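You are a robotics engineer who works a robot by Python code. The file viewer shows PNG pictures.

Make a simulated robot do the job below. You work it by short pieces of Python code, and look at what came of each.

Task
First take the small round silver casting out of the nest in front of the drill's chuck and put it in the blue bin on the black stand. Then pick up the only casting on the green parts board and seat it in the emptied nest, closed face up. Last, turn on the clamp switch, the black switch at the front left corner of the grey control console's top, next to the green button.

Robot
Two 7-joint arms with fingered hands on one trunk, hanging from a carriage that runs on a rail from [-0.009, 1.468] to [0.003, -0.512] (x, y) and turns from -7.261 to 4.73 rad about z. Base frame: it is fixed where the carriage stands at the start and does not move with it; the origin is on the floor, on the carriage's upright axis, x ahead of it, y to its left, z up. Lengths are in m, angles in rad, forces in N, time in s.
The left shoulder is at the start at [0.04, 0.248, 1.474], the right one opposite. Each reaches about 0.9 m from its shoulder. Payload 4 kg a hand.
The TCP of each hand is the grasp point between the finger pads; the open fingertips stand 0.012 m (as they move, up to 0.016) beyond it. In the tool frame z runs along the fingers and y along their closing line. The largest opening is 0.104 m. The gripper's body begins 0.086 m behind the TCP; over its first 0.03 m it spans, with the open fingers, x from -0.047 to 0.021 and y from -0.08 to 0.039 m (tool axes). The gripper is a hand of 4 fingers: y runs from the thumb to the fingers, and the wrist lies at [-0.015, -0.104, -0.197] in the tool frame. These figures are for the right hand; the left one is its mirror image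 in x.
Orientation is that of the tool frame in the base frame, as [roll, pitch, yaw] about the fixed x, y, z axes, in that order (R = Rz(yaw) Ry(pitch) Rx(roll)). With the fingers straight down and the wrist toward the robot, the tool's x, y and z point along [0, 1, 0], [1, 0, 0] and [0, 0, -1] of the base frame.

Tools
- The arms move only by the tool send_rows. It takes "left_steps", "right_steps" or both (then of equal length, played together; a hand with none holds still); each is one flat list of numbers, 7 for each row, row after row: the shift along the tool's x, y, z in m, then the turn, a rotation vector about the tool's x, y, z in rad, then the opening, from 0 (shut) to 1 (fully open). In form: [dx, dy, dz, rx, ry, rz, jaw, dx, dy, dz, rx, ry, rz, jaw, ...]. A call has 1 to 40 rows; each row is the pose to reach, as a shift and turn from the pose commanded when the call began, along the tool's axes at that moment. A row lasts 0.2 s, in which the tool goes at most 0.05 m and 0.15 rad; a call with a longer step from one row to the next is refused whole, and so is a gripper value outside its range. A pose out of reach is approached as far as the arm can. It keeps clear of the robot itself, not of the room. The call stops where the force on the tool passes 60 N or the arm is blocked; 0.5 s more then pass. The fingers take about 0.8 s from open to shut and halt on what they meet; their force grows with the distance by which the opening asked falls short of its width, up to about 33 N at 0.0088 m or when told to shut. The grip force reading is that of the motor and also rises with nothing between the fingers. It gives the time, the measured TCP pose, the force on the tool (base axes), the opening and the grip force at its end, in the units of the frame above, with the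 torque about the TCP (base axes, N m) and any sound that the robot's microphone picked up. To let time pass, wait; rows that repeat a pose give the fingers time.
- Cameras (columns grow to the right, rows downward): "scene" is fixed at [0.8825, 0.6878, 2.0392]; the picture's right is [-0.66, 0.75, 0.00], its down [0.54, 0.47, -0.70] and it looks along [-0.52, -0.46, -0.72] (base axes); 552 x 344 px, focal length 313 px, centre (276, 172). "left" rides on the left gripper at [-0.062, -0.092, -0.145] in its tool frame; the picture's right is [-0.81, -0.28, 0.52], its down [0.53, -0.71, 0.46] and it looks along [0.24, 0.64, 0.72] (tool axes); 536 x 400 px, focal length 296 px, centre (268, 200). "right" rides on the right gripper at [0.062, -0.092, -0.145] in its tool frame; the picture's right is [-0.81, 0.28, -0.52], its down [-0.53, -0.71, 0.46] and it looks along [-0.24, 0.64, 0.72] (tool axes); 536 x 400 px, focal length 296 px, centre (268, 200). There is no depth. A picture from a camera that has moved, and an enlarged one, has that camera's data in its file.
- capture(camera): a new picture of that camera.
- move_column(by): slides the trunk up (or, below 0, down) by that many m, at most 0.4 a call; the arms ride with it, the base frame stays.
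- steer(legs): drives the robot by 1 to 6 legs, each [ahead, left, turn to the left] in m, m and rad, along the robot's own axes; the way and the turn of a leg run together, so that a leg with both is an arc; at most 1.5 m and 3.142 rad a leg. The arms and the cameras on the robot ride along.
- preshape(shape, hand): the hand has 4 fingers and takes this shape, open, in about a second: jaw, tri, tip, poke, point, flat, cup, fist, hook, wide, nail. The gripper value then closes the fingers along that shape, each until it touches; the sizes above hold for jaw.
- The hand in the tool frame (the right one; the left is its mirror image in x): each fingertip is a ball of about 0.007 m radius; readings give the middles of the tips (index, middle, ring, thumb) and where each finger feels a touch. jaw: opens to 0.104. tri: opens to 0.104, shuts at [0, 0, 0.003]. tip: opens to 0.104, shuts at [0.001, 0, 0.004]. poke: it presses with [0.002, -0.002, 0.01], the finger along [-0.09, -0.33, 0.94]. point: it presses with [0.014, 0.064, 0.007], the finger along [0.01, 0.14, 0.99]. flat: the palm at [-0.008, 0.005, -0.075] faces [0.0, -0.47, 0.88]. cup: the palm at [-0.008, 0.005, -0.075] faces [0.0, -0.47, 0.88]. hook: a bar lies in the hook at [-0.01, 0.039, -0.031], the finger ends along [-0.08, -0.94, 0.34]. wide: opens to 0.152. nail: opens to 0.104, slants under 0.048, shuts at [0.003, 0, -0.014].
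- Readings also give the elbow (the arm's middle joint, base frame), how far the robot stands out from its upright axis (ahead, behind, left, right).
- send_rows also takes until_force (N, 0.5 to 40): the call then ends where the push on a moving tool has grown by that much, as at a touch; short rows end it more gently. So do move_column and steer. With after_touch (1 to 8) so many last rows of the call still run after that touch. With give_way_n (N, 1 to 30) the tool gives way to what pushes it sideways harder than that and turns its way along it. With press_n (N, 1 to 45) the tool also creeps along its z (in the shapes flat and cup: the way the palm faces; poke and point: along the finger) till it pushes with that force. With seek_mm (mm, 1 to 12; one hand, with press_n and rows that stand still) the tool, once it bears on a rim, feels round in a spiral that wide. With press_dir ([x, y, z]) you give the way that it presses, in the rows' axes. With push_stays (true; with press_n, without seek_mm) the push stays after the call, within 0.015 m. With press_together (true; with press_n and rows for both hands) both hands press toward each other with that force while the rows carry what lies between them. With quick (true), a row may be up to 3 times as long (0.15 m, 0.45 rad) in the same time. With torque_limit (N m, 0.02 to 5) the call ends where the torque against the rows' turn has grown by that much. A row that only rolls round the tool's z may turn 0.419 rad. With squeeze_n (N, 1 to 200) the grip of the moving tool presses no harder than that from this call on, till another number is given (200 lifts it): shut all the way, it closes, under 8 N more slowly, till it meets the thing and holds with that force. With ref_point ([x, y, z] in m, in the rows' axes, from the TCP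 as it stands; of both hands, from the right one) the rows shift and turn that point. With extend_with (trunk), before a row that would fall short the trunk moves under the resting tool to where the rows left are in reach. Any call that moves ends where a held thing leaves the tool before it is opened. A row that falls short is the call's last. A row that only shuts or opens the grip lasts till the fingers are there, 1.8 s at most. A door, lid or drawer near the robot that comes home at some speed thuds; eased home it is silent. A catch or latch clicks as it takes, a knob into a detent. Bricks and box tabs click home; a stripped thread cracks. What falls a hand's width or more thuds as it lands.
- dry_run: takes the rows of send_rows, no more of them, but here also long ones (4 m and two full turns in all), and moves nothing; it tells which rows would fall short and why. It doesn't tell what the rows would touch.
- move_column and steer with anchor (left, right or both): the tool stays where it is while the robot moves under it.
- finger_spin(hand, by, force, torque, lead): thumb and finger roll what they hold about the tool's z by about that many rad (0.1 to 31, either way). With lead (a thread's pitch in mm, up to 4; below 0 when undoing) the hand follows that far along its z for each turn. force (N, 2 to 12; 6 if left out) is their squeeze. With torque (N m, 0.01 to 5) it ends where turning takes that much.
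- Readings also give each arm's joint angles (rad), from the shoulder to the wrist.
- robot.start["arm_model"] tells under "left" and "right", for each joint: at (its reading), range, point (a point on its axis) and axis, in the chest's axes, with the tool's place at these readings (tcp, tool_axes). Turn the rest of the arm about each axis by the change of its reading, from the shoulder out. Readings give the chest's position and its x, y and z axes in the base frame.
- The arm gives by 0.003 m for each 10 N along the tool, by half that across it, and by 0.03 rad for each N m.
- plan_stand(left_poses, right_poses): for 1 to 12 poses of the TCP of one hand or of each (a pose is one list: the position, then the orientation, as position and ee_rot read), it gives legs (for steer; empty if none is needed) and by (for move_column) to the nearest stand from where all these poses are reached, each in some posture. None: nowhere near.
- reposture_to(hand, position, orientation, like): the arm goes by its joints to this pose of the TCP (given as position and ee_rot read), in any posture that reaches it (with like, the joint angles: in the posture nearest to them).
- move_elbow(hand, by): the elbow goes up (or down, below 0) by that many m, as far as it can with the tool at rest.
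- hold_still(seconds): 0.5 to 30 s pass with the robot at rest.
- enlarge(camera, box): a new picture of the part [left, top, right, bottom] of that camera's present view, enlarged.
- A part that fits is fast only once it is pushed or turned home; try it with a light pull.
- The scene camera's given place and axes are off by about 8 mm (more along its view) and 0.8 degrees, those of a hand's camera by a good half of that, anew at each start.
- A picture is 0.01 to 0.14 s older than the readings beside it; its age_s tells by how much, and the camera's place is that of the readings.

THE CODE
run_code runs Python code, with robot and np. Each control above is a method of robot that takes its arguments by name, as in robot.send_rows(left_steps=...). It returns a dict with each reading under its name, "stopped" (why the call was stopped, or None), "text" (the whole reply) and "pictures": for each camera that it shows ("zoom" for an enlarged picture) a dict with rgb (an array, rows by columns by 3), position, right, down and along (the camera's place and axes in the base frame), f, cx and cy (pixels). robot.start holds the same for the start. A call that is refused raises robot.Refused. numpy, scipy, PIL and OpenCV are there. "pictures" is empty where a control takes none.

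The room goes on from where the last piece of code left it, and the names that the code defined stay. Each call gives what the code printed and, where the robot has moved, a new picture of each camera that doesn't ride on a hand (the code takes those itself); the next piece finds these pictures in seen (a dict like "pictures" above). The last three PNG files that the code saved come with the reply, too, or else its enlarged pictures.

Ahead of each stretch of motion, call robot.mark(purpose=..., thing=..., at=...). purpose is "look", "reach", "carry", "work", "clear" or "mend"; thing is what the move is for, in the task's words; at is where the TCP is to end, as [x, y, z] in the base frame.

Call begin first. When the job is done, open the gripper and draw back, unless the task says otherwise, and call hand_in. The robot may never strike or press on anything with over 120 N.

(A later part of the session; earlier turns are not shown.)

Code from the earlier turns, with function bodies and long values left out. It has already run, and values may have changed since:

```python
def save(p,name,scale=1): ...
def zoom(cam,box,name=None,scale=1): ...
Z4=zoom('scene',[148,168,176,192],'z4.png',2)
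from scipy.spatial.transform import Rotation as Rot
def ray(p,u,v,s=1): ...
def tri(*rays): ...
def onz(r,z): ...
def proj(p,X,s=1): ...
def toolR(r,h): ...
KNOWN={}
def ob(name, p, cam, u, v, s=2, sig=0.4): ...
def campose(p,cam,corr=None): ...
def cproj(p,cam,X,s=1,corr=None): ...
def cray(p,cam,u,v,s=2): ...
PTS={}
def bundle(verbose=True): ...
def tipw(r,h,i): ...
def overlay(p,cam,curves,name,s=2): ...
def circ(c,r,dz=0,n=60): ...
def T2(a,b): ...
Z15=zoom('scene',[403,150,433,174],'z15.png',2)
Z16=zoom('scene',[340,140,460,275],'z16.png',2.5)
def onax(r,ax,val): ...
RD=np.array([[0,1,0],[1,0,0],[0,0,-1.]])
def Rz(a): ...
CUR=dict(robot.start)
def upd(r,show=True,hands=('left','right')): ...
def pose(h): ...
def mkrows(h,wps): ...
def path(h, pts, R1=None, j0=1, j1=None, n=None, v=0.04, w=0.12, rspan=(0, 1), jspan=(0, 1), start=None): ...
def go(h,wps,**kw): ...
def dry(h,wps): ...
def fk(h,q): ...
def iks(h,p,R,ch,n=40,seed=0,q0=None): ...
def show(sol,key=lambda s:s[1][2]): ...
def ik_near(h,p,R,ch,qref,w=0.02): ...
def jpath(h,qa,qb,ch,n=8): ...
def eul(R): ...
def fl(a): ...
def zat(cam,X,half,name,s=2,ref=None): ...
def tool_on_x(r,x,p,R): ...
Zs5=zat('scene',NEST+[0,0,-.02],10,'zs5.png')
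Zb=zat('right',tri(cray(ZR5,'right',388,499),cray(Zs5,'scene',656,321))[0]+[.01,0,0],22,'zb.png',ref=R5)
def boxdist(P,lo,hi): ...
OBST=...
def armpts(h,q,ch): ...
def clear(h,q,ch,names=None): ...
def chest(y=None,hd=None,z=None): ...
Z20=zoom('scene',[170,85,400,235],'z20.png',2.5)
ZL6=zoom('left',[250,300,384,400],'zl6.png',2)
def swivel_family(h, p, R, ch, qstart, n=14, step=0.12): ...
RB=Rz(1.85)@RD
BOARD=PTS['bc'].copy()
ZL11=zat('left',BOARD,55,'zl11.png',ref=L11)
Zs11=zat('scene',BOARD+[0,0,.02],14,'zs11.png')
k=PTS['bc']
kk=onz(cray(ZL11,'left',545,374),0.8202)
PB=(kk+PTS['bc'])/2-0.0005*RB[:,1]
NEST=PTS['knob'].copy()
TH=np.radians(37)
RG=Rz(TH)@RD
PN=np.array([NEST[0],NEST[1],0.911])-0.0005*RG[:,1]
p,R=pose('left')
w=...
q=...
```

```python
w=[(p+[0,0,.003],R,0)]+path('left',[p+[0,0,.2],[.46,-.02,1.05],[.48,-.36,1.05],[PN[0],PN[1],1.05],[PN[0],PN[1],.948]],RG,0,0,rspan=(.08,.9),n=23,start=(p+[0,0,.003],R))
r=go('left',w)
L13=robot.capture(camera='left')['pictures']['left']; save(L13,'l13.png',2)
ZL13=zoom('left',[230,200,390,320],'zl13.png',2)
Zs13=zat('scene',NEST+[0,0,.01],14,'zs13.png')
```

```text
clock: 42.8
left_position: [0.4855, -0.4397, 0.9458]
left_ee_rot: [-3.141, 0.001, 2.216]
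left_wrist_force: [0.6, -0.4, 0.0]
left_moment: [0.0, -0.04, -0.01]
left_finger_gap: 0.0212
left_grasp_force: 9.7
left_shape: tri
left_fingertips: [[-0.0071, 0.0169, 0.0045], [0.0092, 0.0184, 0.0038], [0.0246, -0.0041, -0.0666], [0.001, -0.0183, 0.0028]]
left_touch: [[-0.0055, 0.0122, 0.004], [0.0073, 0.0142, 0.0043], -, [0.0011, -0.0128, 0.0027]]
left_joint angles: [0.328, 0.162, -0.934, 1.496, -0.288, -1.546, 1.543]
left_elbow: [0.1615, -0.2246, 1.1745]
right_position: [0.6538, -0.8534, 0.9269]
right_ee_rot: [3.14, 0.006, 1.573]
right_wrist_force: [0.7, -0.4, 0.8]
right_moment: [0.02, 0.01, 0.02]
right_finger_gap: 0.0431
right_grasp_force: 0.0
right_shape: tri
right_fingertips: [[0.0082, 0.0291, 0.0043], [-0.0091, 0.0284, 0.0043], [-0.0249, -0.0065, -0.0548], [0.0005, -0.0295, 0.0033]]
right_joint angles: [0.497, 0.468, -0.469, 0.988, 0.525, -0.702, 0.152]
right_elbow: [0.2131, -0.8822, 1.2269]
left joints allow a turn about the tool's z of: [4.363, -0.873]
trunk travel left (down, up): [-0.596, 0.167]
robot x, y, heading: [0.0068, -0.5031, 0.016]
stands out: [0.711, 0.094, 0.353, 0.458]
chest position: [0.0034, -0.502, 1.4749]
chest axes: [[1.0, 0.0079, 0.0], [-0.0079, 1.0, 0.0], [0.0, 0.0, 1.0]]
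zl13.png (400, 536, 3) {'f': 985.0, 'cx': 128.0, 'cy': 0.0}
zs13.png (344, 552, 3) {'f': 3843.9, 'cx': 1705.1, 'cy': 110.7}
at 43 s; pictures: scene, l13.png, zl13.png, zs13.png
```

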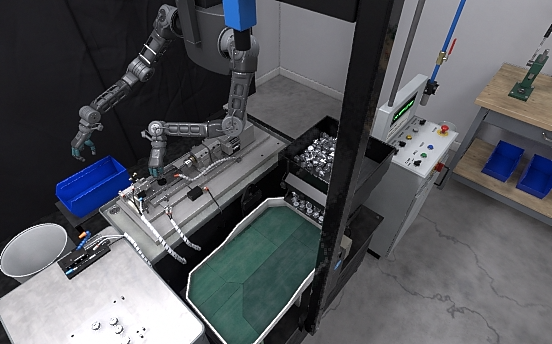

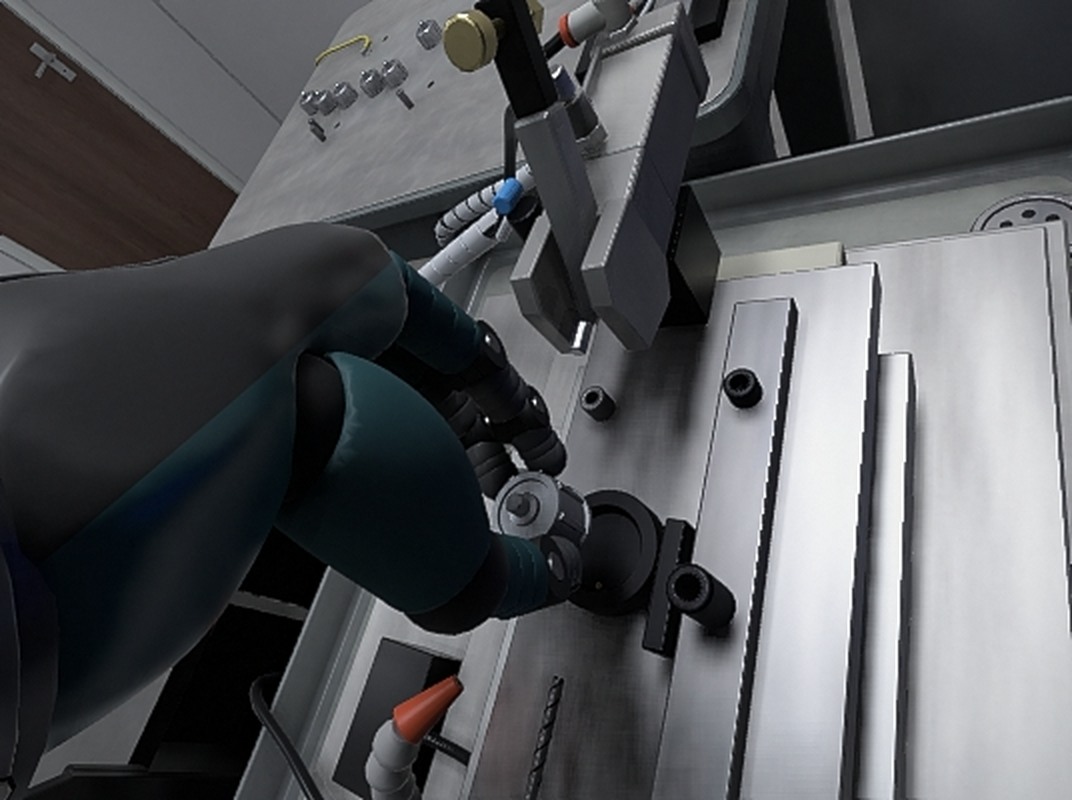

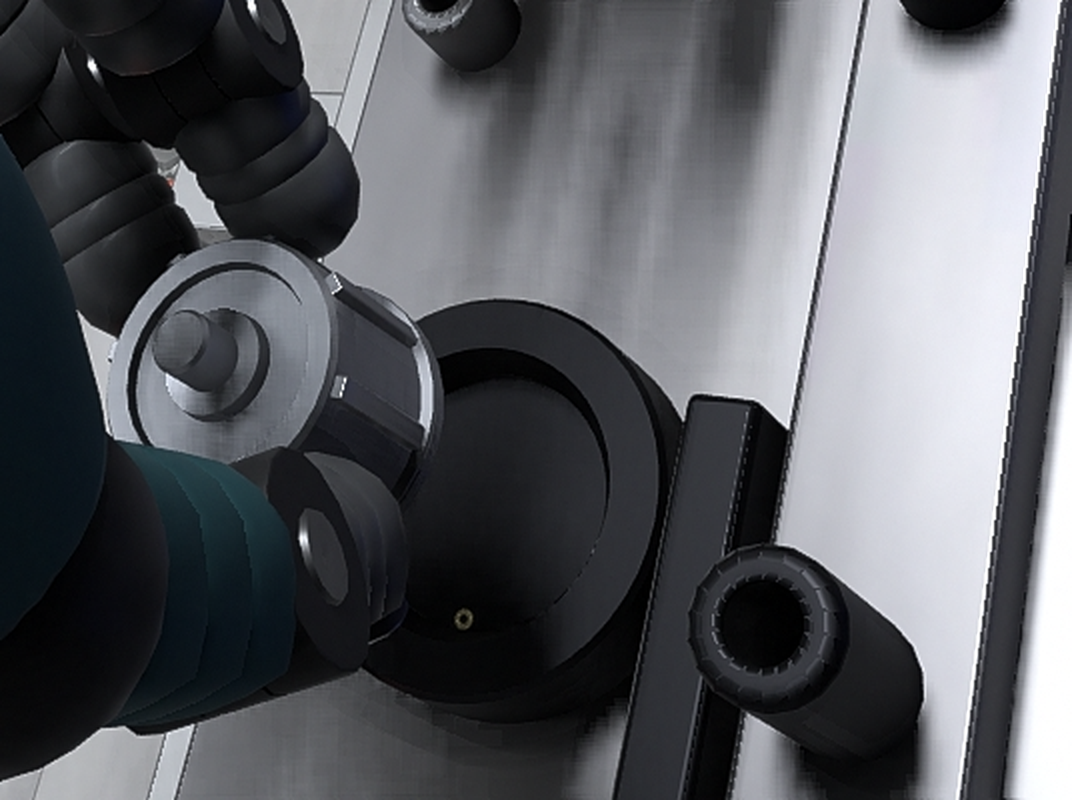

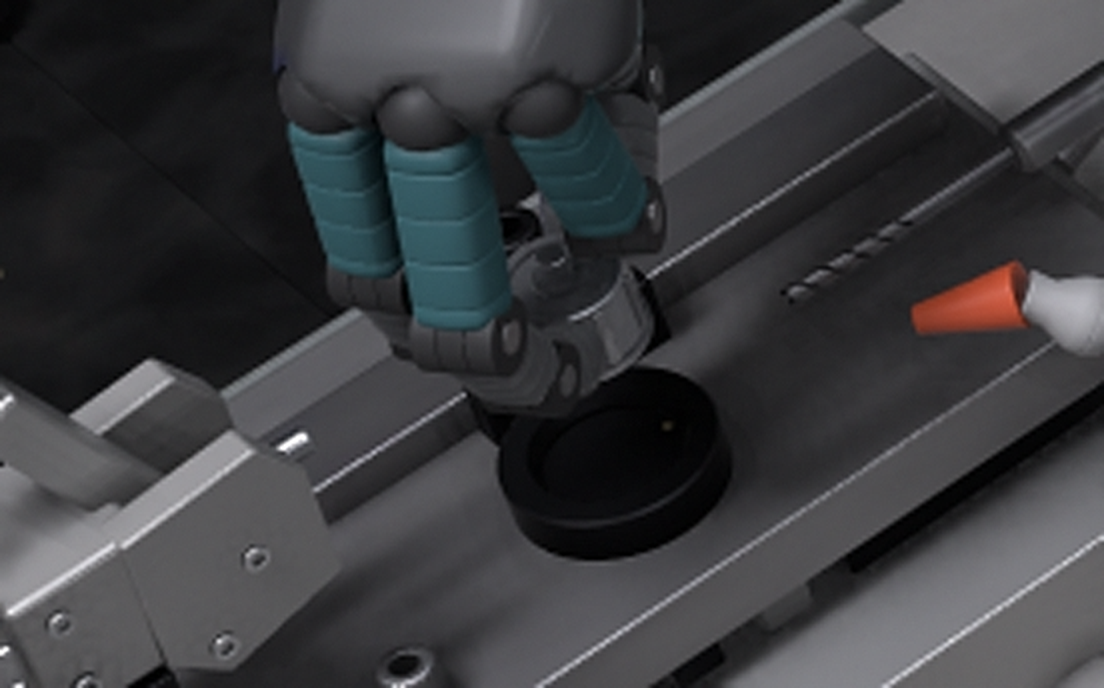

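```python
ZL13b=zoom('left',[230,190,364,290],'zl13b.png',2)
kn,e1=tri(cray(ZL13,'left',180,341),cray(Zs13,'scene',549,255))
br,e2=tri(cray(ZL13,'left',463,619),cray(Zs13,'scene',666,425))
po,e3=tri(cray(ZL13,'left',764,624),cray(Z4,'scene',424,122))
print('knob',kn,e1,'brass',br,e2,'post',po,e3,'bundle',PTS['brass'],PTS['post'],PTS['knob'])
pL,RL=pose('left'); print('knob in tool',RL.T@(kn-pL))
def fitcirc(p,cam,uvs,z):
    P=np.array([onz(cray(p,cam,u,v),z) for u,v in uvs])[:,:2]
    A=np.c_[2*P,np.ones(len(P))]; s=np.linalg.lstsq(A,(P**2).sum(1),rcond=None)[0]
    r=np.sqrt(s[2]+s[0]**2+s[1]**2); return s[:2],r,np.abs(np.linalg.norm(P-s[:2],axis=1)-r).max()
zf=PTS['brass'][2]
print('Zb floor',fitcirc(Zb,'right',[(580,136),(822,385),(580,638),(338,390),(410,210),(752,210),(752,565),(410,565)],zf),onz(cray(Zb,'right',372,481),zf))
for dz in (.005,.006,.007):
  print(dz,'Zb top in',fitcirc(Zb,'right',[(605,84),(881,365),(595,660),(321,375)],zf+dz),'out',fitcirc(Zb,'right',[(975,360),(597,767),(219,385),(330,98),(868,98)],zf+dz))
  print('ZL6 in',fitcirc(ZL6,'left',[(668,517),(767,640),(685,744),(581,620)],zf+dz),'out',fitcirc(ZL6,'left',[(660,477),(800,645),(682,787),(549,618)],zf+dz),onz(cray(ZL6,'left',715,715),zf))
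  print('Zs5 out',fitcirc(Zs5,'scene',[(600,245),(726,330),(555,452),(434,368)],zf+dz),onz(cray(Zs5,'scene',656,321),zf))
c=br+(PTS['knob']-PTS['brass'])*[1,1,0]
overlay(ZL13,'left',[circ(kn,.0122,-.0055),circ(kn,.014,-.0222),circ(c,.0215,.006),circ(c,.0158,.006),circ(c,.0142,0)],'o1.png')
overlay(Zs13,'scene',[circ(kn,.0122,-.0055),circ(kn,.014,-.0222),circ(c,.0215,.006),circ(c,.0158,.006),circ(c,.0142,0)],'o2.png')
```

```text
zl13b.png (400, 536, 3) {'f': 1182.0, 'cx': 152.0, 'cy': 40.0}
knob [ 0.4858 -0.4376  0.9528] [0.0, 0.0] brass [ 0.4755 -0.4392  0.8938] [0.0002, 0.0002] post [ 0.4764 -0.4822  0.9225] [0.0, 0.0] bundle [ 0.4752 -0.4389  0.8939] [ 0.4768 -0.4816  0.9227] [ 0.4882 -0.4384  0.9184]
knob in tool [ 0.0015  0.0015 -0.007 ]
Zb floor (array([ 0.4881, -0.439 ]), np.float64(0.013989760182021522), np.float64(0.0002151246599880613)) [ 0.475  -0.4391  0.8939]
0.005 Zb top in (array([ 0.4878, -0.439 ]), np.float64(0.015942213679980475), np.float64(1.3769769787001784e-06)) out (array([ 0.4879, -0.4389]), np.float64(0.021613234843594637), np.float64(0.0001760512468319403))
ZL6 in (array([ 0.488 , -0.4384]), np.float64(0.01592384988383495), np.float64(3.254418476621515e-05)) out (array([ 0.4881, -0.4383]), np.float64(0.02161853236003804), np.float64(0.00017397827271583427)) [ 0.4753 -0.4384  0.8939]
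Zs5 out (array([ 0.4881, -0.438 ]), np.float64(0.021846041684693472), np.float64(0.0001221863787074541)) [ 0.4753 -0.4388  0.8939]
0.006 Zb top in (array([ 0.4874, -0.4391]), np.float64(0.015890875934460227), np.float64(1.3725427720004402e-06)) out (array([ 0.4875, -0.439 ]), np.float64(0.021543635051951265), np.float64(0.0001754843196660784))
ZL6 in (array([ 0.4878, -0.4388]), np.float64(0.015887052814084073), np.float64(3.2468981187142726e-05)) out (array([ 0.4879, -0.4386]), np.float64(0.02156857593308762), np.float64(0.00017357624113458273)) [ 0.4753 -0.4384  0.8939]
Zs5 out (array([ 0.4884, -0.437 ]), np.float64(0.021826985372325323), np.float64(0.00012207979546365044)) [ 0.4753 -0.4388  0.8939]
0.007 Zb top in (array([ 0.4871, -0.4392]), np.float64(0.015839538188927655), np.float64(1.3681085736412524e-06)) out (array([ 0.4872, -0.4391]), np.float64(0.021474035260300242), np.float64(0.00017491739248989835))
ZL6 in (array([ 0.4877, -0.4391]), np.float64(0.015850255744321494), np.float64(3.239377759547274e-05)) out (array([ 0.4878, -0.439 ]), np.float64(0.02151861950614172), np.float64(0.00017317420955487509)) [ 0.4753 -0.4384  0.8939]
Zs5 out (array([ 0.4888, -0.436 ]), np.float64(0.021807929059983373), np.float64(0.0001219732122375583)) [ 0.4753 -0.4388  0.8939]
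at 43 s; pictures: zl13b.png, o1.png, o2.png
```

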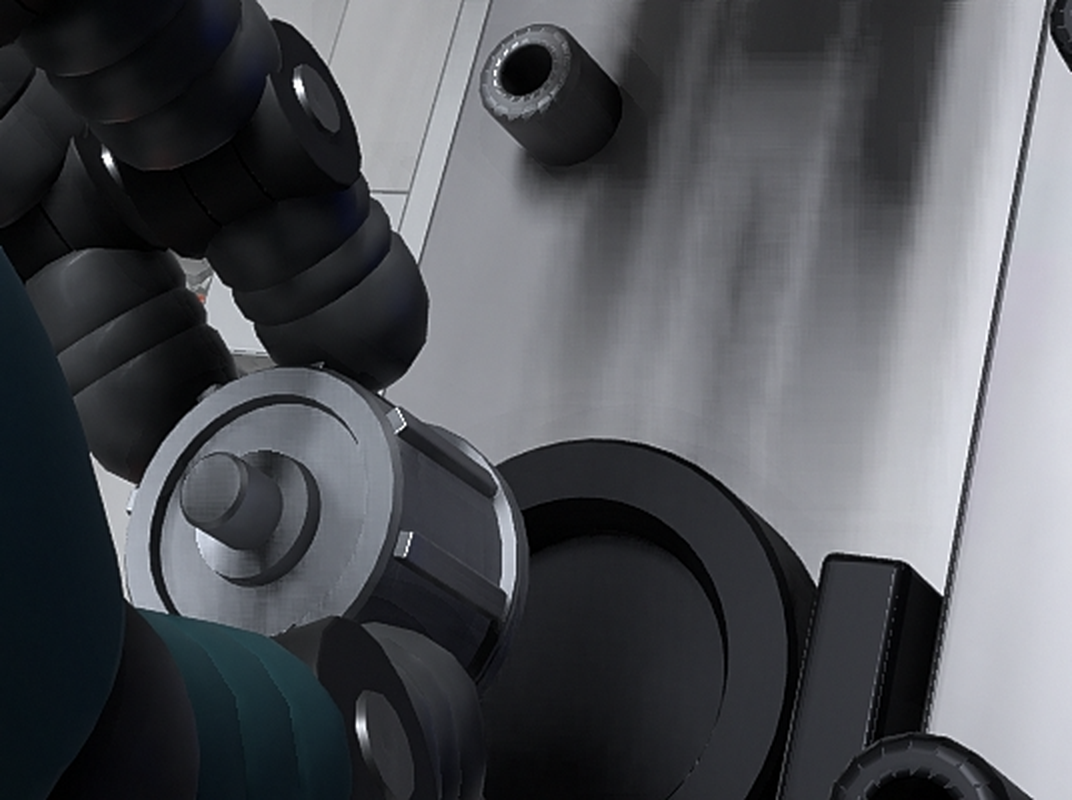

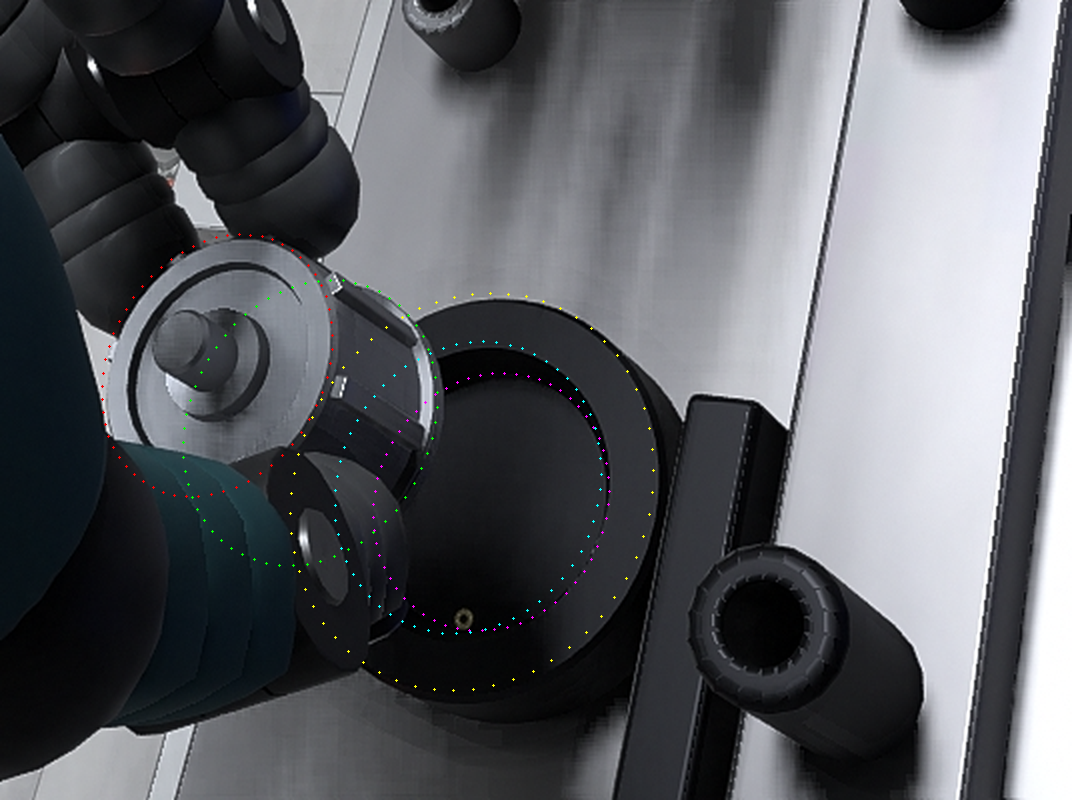

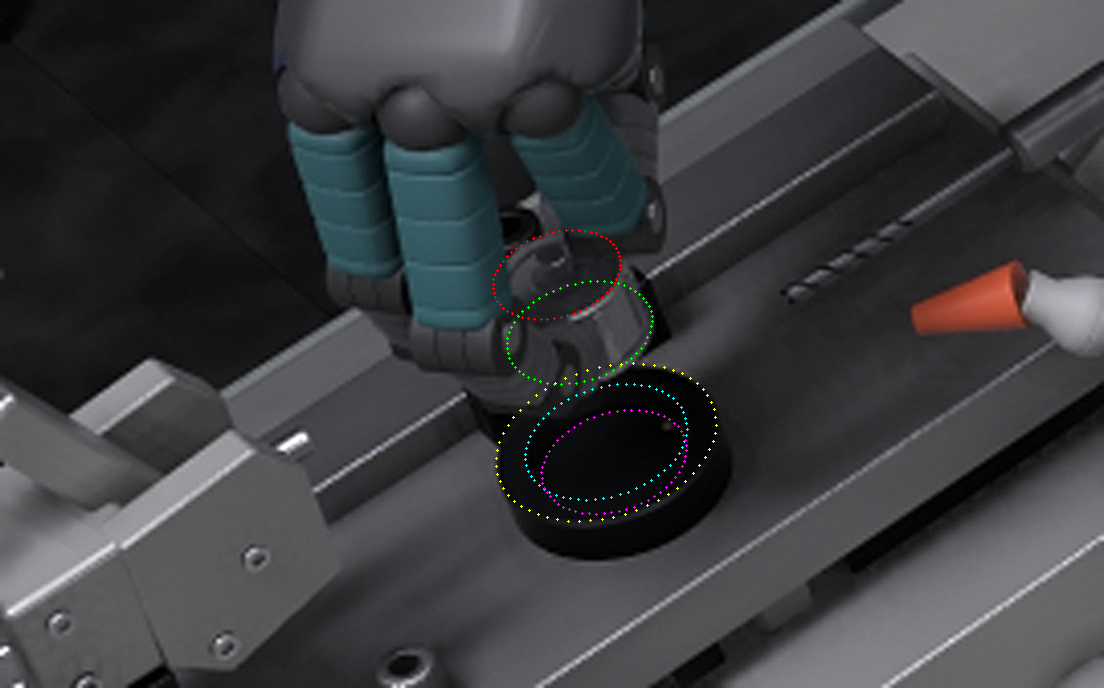

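```python
NC=br+[.0128,.0001,0]
d=NC-kn; d[2]=0; print(d)
p,R=pose('left')
w=path('left',[p+d+[0,0,-.012],p+d+[0,0,-.027]],R,0,0,n=5)
r=go('left',w)
ZL14=zoom('left',[230,200,390,320],'zl14.png',2)
Zs14=zat('scene',NEST+[0,0,.01],14,'zs14.png')
overlay(ZL14,'left',[circ(NC,.0216,.005),circ(NC,.0159,.005),circ(NC,.014,0)],'o1.png')
print(cproj(ZL14,'left',PTS['post'],2))
```

```text
[ 0.0025 -0.0015  0.    ]
clock: 44.2
left_position: [0.4887, -0.4402, 0.9186]
left_ee_rot: [-3.141, 0.001, 2.216]
left_wrist_force: [0.1, -0.5, 0.2]
left_moment: [-0.03, -0.01, -0.02]
left_finger_gap: 0.021
left_grasp_force: 10.2
left_shape: tri
left_fingertips: [[-0.0077, 0.0153, 0.0038], [0.0079, 0.0186, 0.0042], [0.0246, -0.0041, -0.0666], [0.0003, -0.0188, 0.0031]]
left_touch: [[-0.0051, 0.0124, 0.004], [0.0056, 0.0145, 0.004], -, [0.0009, -0.014, 0.0026]]
left_joint angles: [0.326, 0.138, -0.939, 1.4, -0.304, -1.475, 1.573]
left_elbow: [0.162, -0.2326, 1.1744]
right_position: [0.6538, -0.8535, 0.9269]
right_ee_rot: [3.14, 0.006, 1.573]
right_wrist_force: [-0.8, 0.8, -0.9]
right_moment: [-0.03, -0.02, -0.01]
right_finger_gap: 0.0431
right_grasp_force: 0.0
right_shape: tri
right_fingertips: [[0.0082, 0.0291, 0.0043], [-0.0091, 0.0284, 0.0043], [-0.0249, -0.0065, -0.0548], [0.0005, -0.0295, 0.0033]]
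right_joint angles: [0.497, 0.468, -0.469, 0.988, 0.525, -0.702, 0.152]
right_elbow: [0.2131, -0.8822, 1.2269]
left joints allow a turn about the tool's z of: [3.491, -0.873]
trunk travel left (down, up): [-0.596, 0.167]
robot x, y, heading: [0.0068, -0.5031, 0.016]
stands out: [0.711, 0.094, 0.346, 0.458]
chest position: [0.0034, -0.502, 1.4749]
chest axes: [[1.0, 0.0079, -0.0001], [-0.0079, 1.0, 0.0], [0.0001, 0.0, 1.0]]
zl14.png (400, 536, 3) {'f': 985.0, 'cx': 128.0, 'cy': 0.0}
zs14.png (344, 552, 3) {'f': 3843.9, 'cx': 1705.1, 'cy': 110.7}
[615.4414 563.298 ]
at 44 s; pictures: scene, zl14.png, zs14.png, o1.png
```

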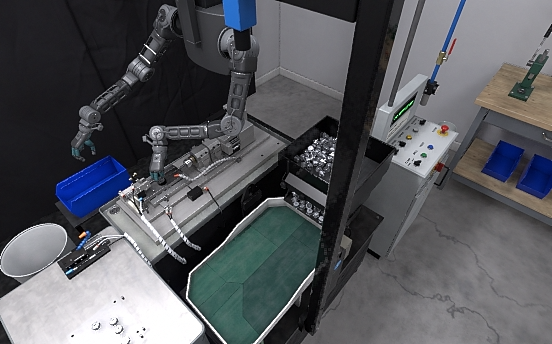

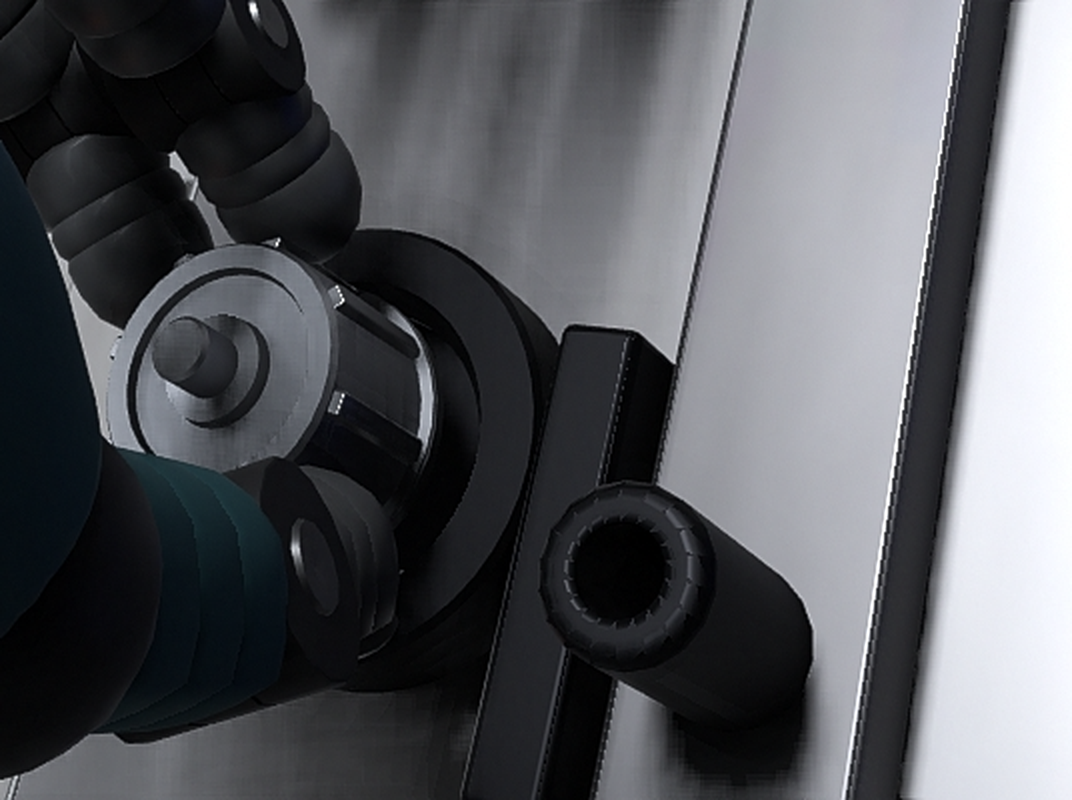

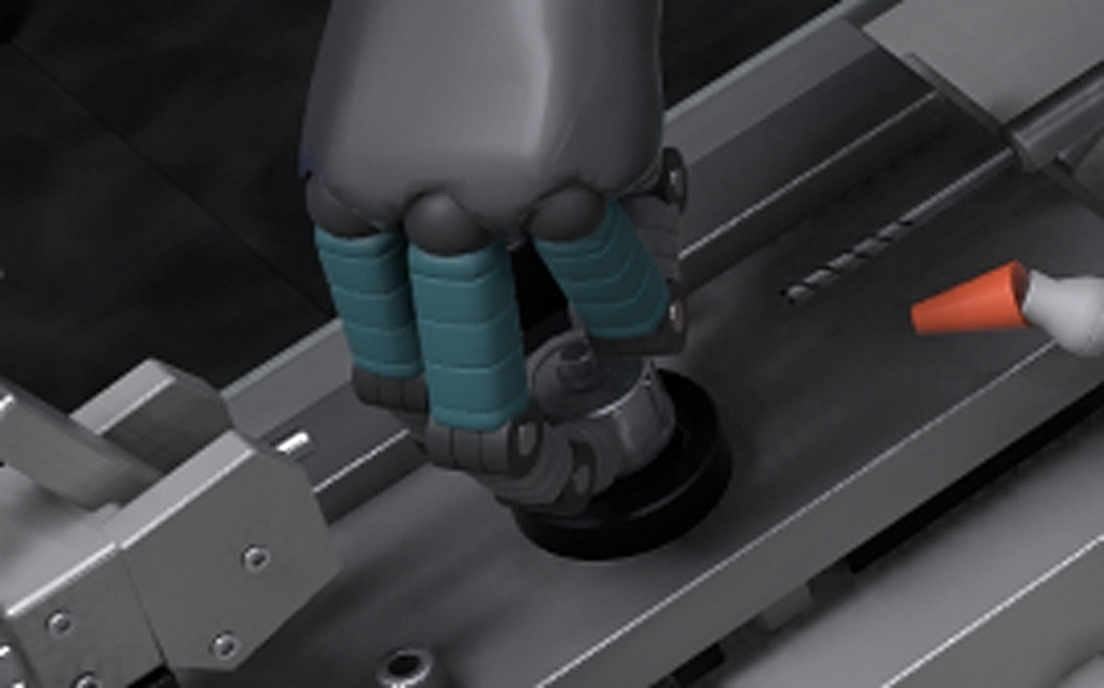

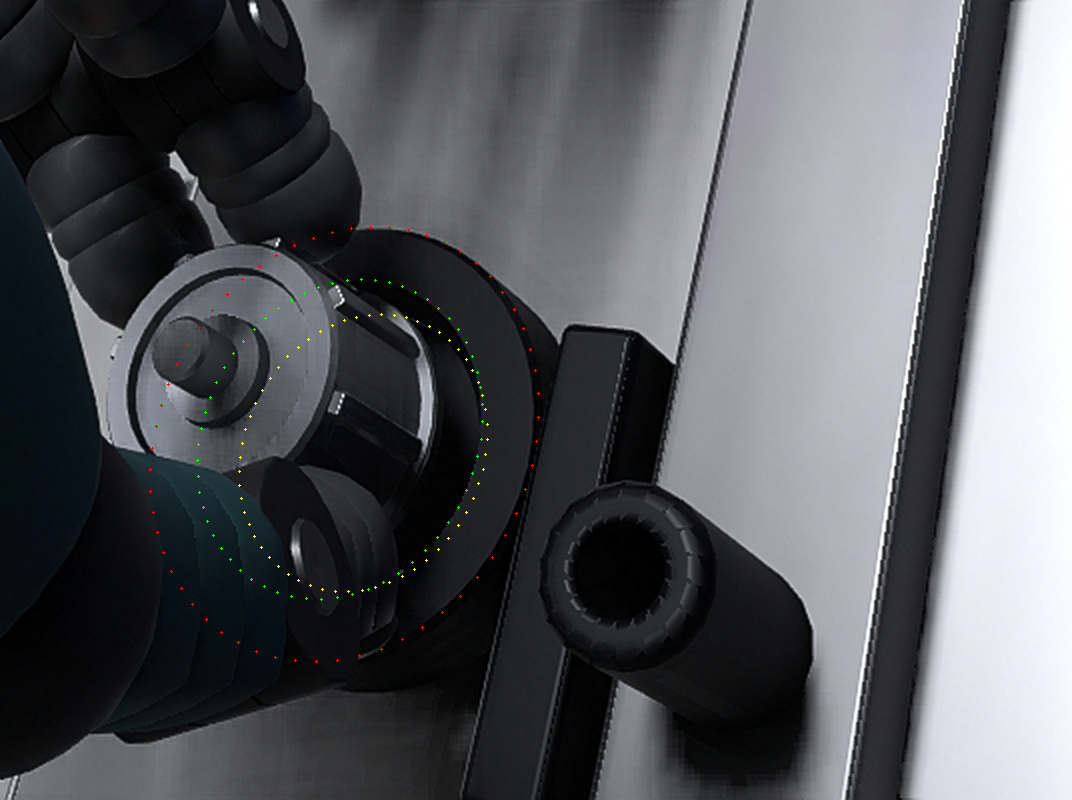

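```python
kn,e1=tri(cray(ZL14,'left',179,347),cray(Zs14,'scene',572,352)); print(kn,e1,NC)
d=NC-kn; d[2]=0; d=np.clip(d,-.0015,.0015); print(d)
p,R=pose('left')
w=[(p+d+[0,0,-z],R,0) for z in (.001,.003,.005,.0065,.008,.009,.010,.011,.012)]
r=go('left',w,until_force=4)
ZL15=zoom('left',[230,200,390,320],'zl15.png',2)
Zs15=zat('scene',NEST+[0,0,.01],14,'zs15.png')
```

```text
[ 0.4879 -0.4388  0.9258] [0.0002, 0.0002] [ 0.4883 -0.4391  0.8938]
[ 0.0004 -0.0003  0.    ]
clock: 46.5
left_position: [0.4883, -0.4396, 0.9112]
left_ee_rot: [-3.141, 0.001, 2.216]
left_wrist_force: [-1.0, -0.2, 1.8]
left_moment: [0.0, 0.0, -0.04]
left_finger_gap: 0.0215
left_grasp_force: 9.9
left_shape: tri
left_fingertips: [[-0.0077, 0.0153, 0.0038], [0.0086, 0.0171, 0.0029], [0.0246, -0.0041, -0.0666], [0.0001, -0.0192, 0.0034]]
left_touch: [[-0.0053, 0.0113, 0.0039], [0.0064, 0.0129, 0.0029], -, [0.0016, -0.0141, 0.0033]]
left_joint angles: [0.326, 0.129, -0.941, 1.37, -0.311, -1.452, 1.581]
left_elbow: [0.1628, -0.235, 1.1702]
right_position: [0.6538, -0.8534, 0.927]
right_ee_rot: [3.14, 0.006, 1.573]
right_wrist_force: [-0.1, 0.5, 0.2]
right_moment: [0.01, -0.01, 0.01]
right_finger_gap: 0.0431
right_grasp_force: 0.1
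right_shape: tri
right_fingertips: [[0.0082, 0.0291, 0.0043], [-0.0091, 0.0284, 0.0043], [-0.0249, -0.0065, -0.0548], [0.0005, -0.0295, 0.0033]]
right_joint angles: [0.497, 0.468, -0.469, 0.988, 0.525, -0.702, 0.152]
right_elbow: [0.2131, -0.8822, 1.2269]
left joints allow a turn about the tool's z of: [3.316, -0.873]
trunk travel left (down, up): [-0.596, 0.167]
robot x, y, heading: [0.0068, -0.5031, 0.016]
stands out: [0.711, 0.094, 0.344, 0.458]
chest position: [0.0034, -0.502, 1.4749]
chest axes: [[1.0, 0.0079, 0.0], [-0.0079, 1.0, 0.0], [0.0, 0.0, 1.0]]
stopped in row 9 (left hand): the force on the tool changed by as much as was asked; the commanded pose now lies on the row's line, as far along as the tool got
zl15.png (400, 536, 3) {'f': 985.0, 'cx': 128.0, 'cy': 0.0}
zs15.png (344, 552, 3) {'f': 3843.9, 'cx': 1705.1, 'cy': 110.7}
at 46 s; pictures: scene, zl15.png, zs15.png
```

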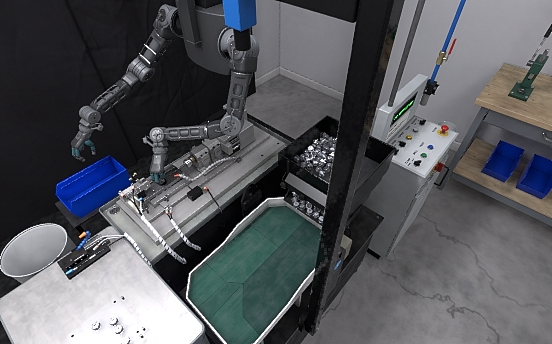

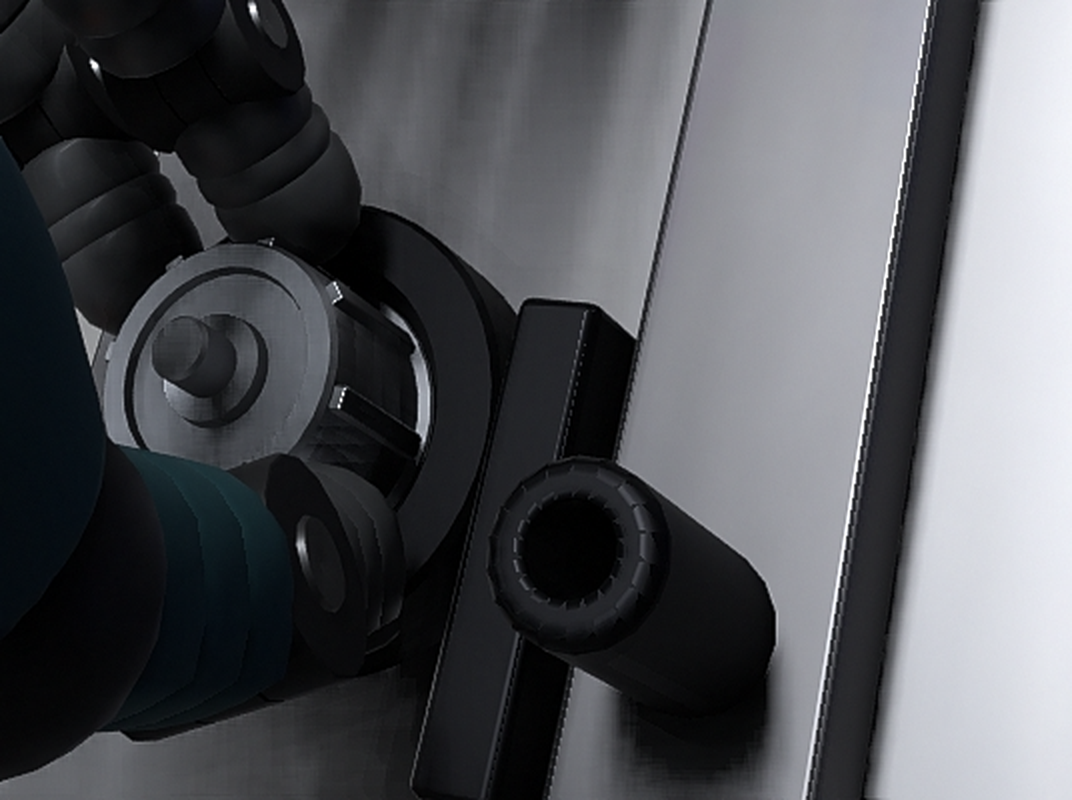

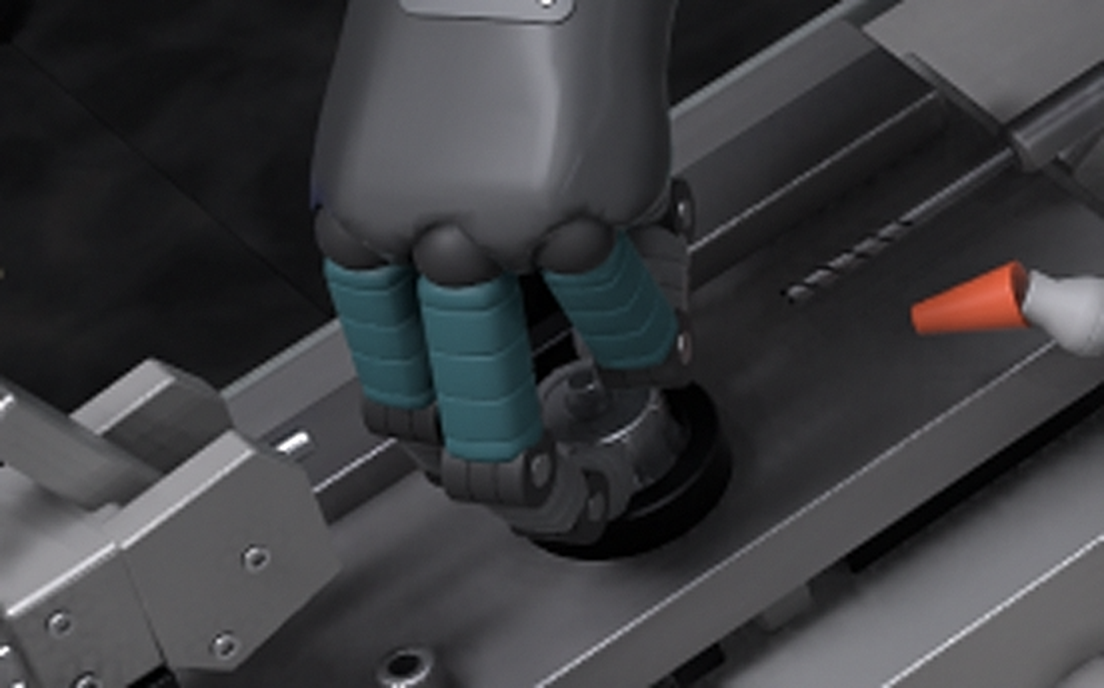

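```python
print('expected knob px',cproj(Zs15,'scene',PTS['knob'],2),'tri',tri(cray(ZL15,'left',177,346),cray(Zs15,'scene',581,380)),PTS['knob'])
print('plinth',onz(cray(Z16,'scene',553,762,2.5),0),onz(cray(Z16,'scene',478,712,2.5),0))
for z in (.04,.06,.1): print('body bottom',z,onz(cray(Z16,'scene',567,740,2.5),z),onz(cray(Z16,'scene',598,742,2.5),z))
for z in (.85,.88,.9,.95): print(z,'lid corner',onz(cray(Z16,'scene',845,240,2.5),z),'switch base',onz(cray(Z15,'scene',515,420),z))
print('feeder plate corner',onz(cray(Z16,'scene',587,495,2.5),.67),onz(cray(Z16,'scene',587,495,2.5),.62))
for x in (-.39,-.42): print('display corner',onax(cray(Z20,'scene',1287,162,2.5),0,x),onax(cray(Z20,'scene',1226,137,2.5),0,x),'pole',onax(cray(Z20,'scene',1293,117,2.5),0,x-.04))
for z in (.91,.93):
    a=onz(cray(Z15,'scene',460,308),z);b=onz(cray(Z15,'scene',648,297),z);print(a,b,np.linalg.norm(a-b),np.degrees(np.arctan2(*(a-b)[1::-1])))
z=.88;c=onz(cray(Z15,'scene',515,425),z)
for n,uv in [('open',(297,420)),('shut',(411,282)),('green',(715,165))]:
    v=onz(cray(Z15,'scene',*uv),z)-c;print(n,v,np.degrees(np.arctan2(v[1],v[0])))
```

```text
expected knob px [583.1595 378.5091] tri (array([ 0.4886, -0.4386,  0.9182]), [0.0, 0.0]) [ 0.4882 -0.4384  0.9184]
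plinth [-0.418   0.4862  0.    ] [-0.4169  0.3913  0.    ]
body bottom 0.04 [-0.4267  0.4882  0.04  ] [-0.4473  0.515   0.04  ]
body bottom 0.06 [-0.4136  0.4902  0.06  ] [-0.434   0.5166  0.06  ]
body bottom 0.1 [-0.3874  0.4941  0.1   ] [-0.4075  0.52    0.1   ]
0.85 lid corner [-0.452   0.5126  0.85  ] switch base [-0.5172  0.4411  0.85  ]
0.88 lid corner [-0.4185  0.5168  0.88  ] switch base [-0.482   0.4471  0.88  ]
0.9 lid corner [-0.3961  0.5197  0.9   ] switch base [-0.4586  0.4512  0.9   ]
0.95 lid corner [-0.3402  0.5268  0.95  ] switch base [-0.3999  0.4613  0.95  ]
feeder plate corner [-0.2292  0.4496  0.67  ] [-0.2697  0.4411  0.62  ]
display corner [-0.39    0.256   1.1654] [-0.39    0.1999  1.1643] pole [-0.43    0.2361  1.1803]
display corner [-0.42    0.2459  1.1447] [-0.42    0.1885  1.1436] pole [-0.46    0.226   1.1606]
[-0.4677  0.4332  0.91  ] [-0.4931  0.4574  0.91  ] 0.03506515415014902 -43.57272856144684
[-0.4438  0.4376  0.93  ] [-0.4688  0.4613  0.93  ] 0.03444744403823331 -43.572728561446844
open [ 0.0254 -0.0304  0.    ] -50.15703869595917
shut [-0.0232 -0.031   0.    ] -126.76706262248014
green [-0.0916 -0.0023  0.    ] -178.57441418213978
at 46 s; pictures: none, as the robot has not moved
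```

```python
def Ry(a): return Rot.from_rotvec([0,a,0]).as_matrix()
def track(h,wps,ch,q=None):
    q=np.array(CUR[h+'_joint angles']) if q is None else q; mm=9; me=0
    for p,R,j in wps:
        q,e,err,m=ik_near(h,p,R,ch,q); mm=min(mm,m); me=max(me,err)
    return q,e,mm,me
ch=chest()
for yy in (.08,.14):
  for yaw in (-.5,0,.3):
    for pit in (0,-.5):
        tgt=ch[0]+[.52,yy,-.26]
        w=path('left',[[.488,-.44,1.15],tgt],Rz(yaw)@Ry(pit)@RD,n=6,rspan=(.3,1))
        q,e,mm,me=track('left',w,ch); print('L',yy,yaw,pit,np.round(q,2),e-ch[0],round(mm,2))
for yy in (-.12,-.2):
  for yaw in (-.5,0,.5):
    for pit in (0,-.5):
        tgt=ch[0]+[.52,yy,-.26]
        w=path('right',[tgt],Rz(yaw)@Ry(pit)@RD,n=6)
        q,e,mm,me=track('right',w,ch); print('R',yy,yaw,pit,np.round(q,2),e-ch[0],round(mm,2))
```

```text
L 0.08 -0.5 0 [ 0.66  0.5  -0.71  2.01  0.63 -1.49  0.4 ] [ 0.2352  0.3884 -0.2187] 0.35
L 0.08 -0.5 -0.5 [ 0.57  0.85 -0.92  2.21  0.23 -0.83  0.81] [ 0.1765  0.4775 -0.1862] 0.3
L 0.08 0 0 [ 0.62  0.35 -0.72  2.02  0.25 -1.75  0.8 ] [ 0.2368  0.3415 -0.241 ] 0.25
L 0.08 0 -0.5 [ 0.51  0.56 -0.96  2.21 -0.24 -1.41  1.08] [ 0.1929  0.4007 -0.2431] 0.31
L 0.08 0.3 0 [ 0.62  0.24 -0.74  1.97  0.05 -1.92  0.99] [ 0.241   0.3077 -0.2481] 0.09
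L 0.08 0.3 -0.5 [ 0.54  0.38 -1.02  2.1  -0.44 -1.72  1.18] [ 0.2123  0.3464 -0.2575] 0.24
L 0.14 -0.5 0 [ 0.59  0.64 -0.6   2.05  0.74 -1.44  0.32] [ 0.2088  0.43   -0.2101] 0.34
L 0.14 -0.5 -0.5 [ 0.51  1.04 -0.84  2.23  0.34 -0.68  0.8 ] [ 0.1434  0.5178 -0.1506] 0.27
L 0.14 0 0 [ 0.56  0.49 -0.62  2.09  0.34 -1.7   0.75] [ 0.2143  0.3869 -0.2367] 0.26
L 0.14 0 -0.5 [ 0.44  0.74 -0.85  2.28 -0.15 -1.31  1.09] [ 0.1628  0.4517 -0.2223] 0.23
L 0.14 0.3 0 [ 0.56  0.38 -0.64  2.05  0.13 -1.88  0.95] [ 0.2222  0.3534 -0.2477] 0.12
L 0.14 0.3 -0.5 [ 0.48  0.55 -0.92  2.2  -0.37 -1.64  1.18] [ 0.1872  0.3986 -0.248 ] 0.25
R -0.12 -0.5 0 [ 0.5   0.17 -0.58  2.   -0.17 -2.    0.95] [ 0.219  -0.2834 -0.2713] 0.01
R -0.12 -0.5 -0.5 [ 0.2   0.09 -0.67  2.09 -0.83 -1.6   0.91] [ 0.1304 -0.2569 -0.3135] 0.4
R -0.12 0 0 [ 0.5   0.36 -0.56  2.08  0.22 -1.75  0.67] [ 0.2131 -0.3471 -0.259 ] 0.25
R -0.12 0 -0.5 [ 0.1   0.32 -0.51  2.27 -0.32 -1.24  0.64] [ 0.0993 -0.3349 -0.3088] 0.24
R -0.12 0.5 0 [ 0.55  0.55 -0.55  2.05  0.66 -1.51  0.3 ] [ 0.2146 -0.4018 -0.2297] 0.46
R -0.12 0.5 -0.5 [ 0.14  0.65 -0.4   2.24  0.42 -0.88  0.3 ] [ 0.1093 -0.4342 -0.2589] 0.27
R -0.2 -0.5 0 [ 0.44  0.35 -0.45  2.09 -0.02 -1.94  0.9 ] [ 0.1995 -0.3451 -0.2682] 0.06
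R -0.2 -0.5 -0.5 [ 0.12  0.24 -0.5   2.21 -0.68 -1.52  0.87] [ 0.1067 -0.3094 -0.3135] 0.3
R -0.2 0 0 [ 0.42  0.57 -0.42  2.14  0.4  -1.67  0.62] [ 0.1845 -0.4107 -0.2438] 0.34
R -0.2 0 -0.5 [-0.01  0.49 -0.3   2.33 -0.1  -1.13  0.61] [ 0.0707 -0.3929 -0.2905] 0.18
R -0.2 0.5 0 [ 0.47  0.75 -0.43  2.07  0.84 -1.41  0.21] [ 0.1798 -0.4591 -0.2065] 0.44
R -0.2 0.5 -0.5 [ 0.01  0.88 -0.22  2.23  0.68 -0.71  0.23] [ 0.0767 -0.4934 -0.2116] 0.28
at 46 s; pictures: none, as the robot has not moved
```

```python
for yy in (.08,.12):
  for yaw in (0,.3,.6):
        tgt=ch[0]+[.47,yy,-.42]
        w=path('left',[[.488,-.44,1.0],tgt],Rz(yaw)@RD,n=5,rspan=(.3,1))
        q,e,mm,me=track('left',w,ch); print('L',yy,yaw,np.round(q,2),e-ch[0],round(mm,2))
for yy in (-.12,-.18):
  for yaw in (-.7,-.35,0):
        tgt=ch[0]+[.47,yy,-.42]
        w=path('right',[tgt],Rz(yaw)@RD,n=5)
        q,e,mm,me=track('right',w,ch); print('R',yy,yaw,np.round(q,2),e-ch[0],round(mm,2))
SW=np.array([-.476,.448,.912])
OBST['display']=([-.85,.17,.8],[-.39,.265,1.175]); OBST['pole']=([-.48,.2,1.1],[-.41,.26,2.2])
for zc in (1.474,1.63):
  for y,hd in [(.6,-1.58),(.75,-1.58),(.6,-2.0),(.7,-2.0),(.8,-2.0),(.5,-2.4),(.6,-2.4),(.7,-2.4)]:
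    c2=chest(y,hd,zc); q=np.array([.2,.5,-.3,1.4,0,-1.2,.8]); out=[]
    for yaw in (-135,-165,-195,-228):
        q,e,err,m=ik_near('right',SW,Rz(np.radians(yaw))@RD,c2,q,w=.01); out.append((round(err,3),round(m,2),min(clear('right',q,c2).values(),default=1)))
    print(zc,y,hd,out,np.round(q,2))
```

```text
L 0.08 0 [ 0.38  0.49 -0.93  1.97  0.07 -1.42  1.  ] [ 0.1653  0.3819 -0.2688] 0.45
L 0.08 0.3 [ 0.35  0.37 -0.9   1.93 -0.1  -1.61  1.2 ] [ 0.1624  0.345  -0.2854] 0.4
L 0.08 0.6 [ 0.34  0.25 -0.88  1.84 -0.23 -1.78  1.38] [ 0.1634  0.3061 -0.2953] 0.22
L 0.12 0 [ 0.35  0.6  -0.88  2.02  0.13 -1.37  0.98] [ 0.1516  0.4135 -0.2571] 0.45
L 0.12 0.3 [ 0.32  0.47 -0.85  1.98 -0.04 -1.57  1.18] [ 0.1498  0.3771 -0.2779] 0.41
L 0.12 0.6 [ 0.31  0.34 -0.83  1.91 -0.18 -1.75  1.36] [ 0.1521  0.3378 -0.292 ] 0.25
R -0.12 -0.7 [ 0.11  0.09 -0.58  1.9  -0.49 -1.72  1.16] [ 0.1033 -0.2597 -0.3199] 0.29
R -0.12 -0.35 [ 0.09  0.23 -0.58  1.99 -0.29 -1.55  0.93] [ 0.096  -0.3042 -0.3164] 0.45
R -0.12 0 [ 0.1   0.38 -0.58  2.03 -0.02 -1.38  0.69] [ 0.099  -0.3515 -0.3037] 0.48
R -0.18 -0.7 [ 0.06  0.2  -0.48  1.98 -0.39 -1.68  1.11] [ 0.0892 -0.2989 -0.3184] 0.33
R -0.18 -0.35 [ 0.03  0.35 -0.47  2.05 -0.17 -1.5   0.89] [ 0.0804 -0.3457 -0.3085] 0.46
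R -0.18 0 [ 0.04  0.51 -0.47  2.08  0.1  -1.32  0.65] [ 0.0822 -0.3947 -0.2882] 0.44
1.474 0.6 -1.58 [(0.0, 0.43, 0.183), (0.0, 0.33, 0.171), (0.0, 0.17, 0.139), (0.0, 0.0, 0.115)] [-0.57  1.06 -0.31  1.95  0.59 -1.64  3.  ]
1.474 0.75 -1.58 [(0.0, 0.51, 0.183), (0.0, 0.57, 0.171), (0.0, 0.43, 0.139), (0.0, 0.22, 0.115)] [-0.04 -0.06  0.42  1.61 -0.64 -1.79  1.91]
1.474 0.6 -2.0 [(0.0, 0.53, 0.183), (0.0, 0.55, 0.171), (0.0, 0.48, 0.139), (0.0, 0.29, 0.115)] [-0.17 -0.09  0.11  1.72 -0.69 -1.72  1.82]
1.474 0.7 -2.0 [(0.0, 0.7, 0.183), (0.0, 0.71, 0.171), (0.0, 0.45, 0.139), (0.0, 0.21, 0.115)] [ 0.1  -0.04 -0.03  1.43 -0.63 -1.8   1.96]
1.474 0.8 -2.0 [(0.0, 0.82, 0.183), (0.0, 0.62, 0.171), (0.0, 0.45, 0.139), (0.0, 0.25, 0.115)] [ 0.43 -0.06 -0.11  0.98 -0.56 -1.75  2.1 ]
1.474 0.5 -2.4 [(0.0, 0.6, 0.183), (0.0, 0.59, 0.171), (0.0, 0.62, 0.137), (0.0, 0.34, 0.115)] [-0.14 -0.   -0.19  1.68 -0.66 -1.67  1.74]
1.474 0.6 -2.4 [(0.0, 0.75, 0.183), (0.0, 0.7, 0.171), (0.0, 0.49, 0.139), (0.0, 0.3, 0.115)] [ 0.1  -0.1  -0.28  1.39 -0.69 -1.71  1.84]
1.474 0.7 -2.4 [(0.0, 0.71, 0.183), (0.0, 0.52, 0.171), (0.0, 0.34, 0.139), (0.0, 0.18, 0.115)] [ 0.41 -0.23 -0.34  0.95 -0.65 -1.68  2.  ]
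1.63 0.6 -1.58 [(0.0, 0.46, 0.183), (0.0, 0.21, 0.171), (0.0, 0.11, 0.129), (0.0, 0.11, 0.113)] [-0.1  -0.29  0.87  1.33 -0.84 -1.15  1.9 ]
1.63 0.75 -1.58 [(0.0, 0.74, 0.183), (0.0, 0.55, 0.171), (0.0, 0.45, 0.139), (0.0, 0.43, 0.115)] [ 0.13  0.03  0.43  0.92 -0.63 -1.38  2.2 ]
1.63 0.6 -2.0 [(0.0, 0.78, 0.183), (0.0, 0.53, 0.171), (0.0, 0.37, 0.137), (0.0, 0.28, 0.115)] [ 0.01 -0.12  0.25  1.07 -0.79 -1.3   2.06]
1.63 0.7 -2.0 [(0.0, 0.74, 0.183), (0.0, 0.55, 0.171), (0.0, 0.41, 0.139), (0.0, 0.35, 0.115)] [ 0.37 -0.05  0.03  0.58 -0.67 -1.31  2.28]
1.63 0.8 -2.0 [(0.0, 0.61, 0.183), (0.0, 0.47, 0.171), (0.006, 0.15, 0.142), (0.027, 0.15, 0.153)] [ 0.66 -0.07 -0.15  0.18 -0.52 -1.14  2.41]
1.63 0.5 -2.4 [(0.0, 0.88, 0.183), (0.0, 0.6, 0.171), (0.0, 0.42, 0.132), (0.0, 0.28, 0.115)] [ 0.03 -0.12 -0.03  1.02 -0.83 -1.22  1.97]
1.63 0.6 -2.4 [(0.0, 0.7, 0.183), (0.0, 0.5, 0.171), (0.0, 0.35, 0.138), (0.0, 0.23, 0.115)] [ 0.4  -0.17 -0.2   0.49 -0.75 -1.23  2.22]
1.63 0.7 -2.4 [(0.0, 0.48, 0.183), (0.0, 0.34, 0.171), (0.008, 0.15, 0.142), (0.03, 0.15, 0.15)] [ 0.62 -0.26 -0.35  0.18 -0.6  -1.1   2.34]
at 46 s; pictures: none, as the robot has not moved
```

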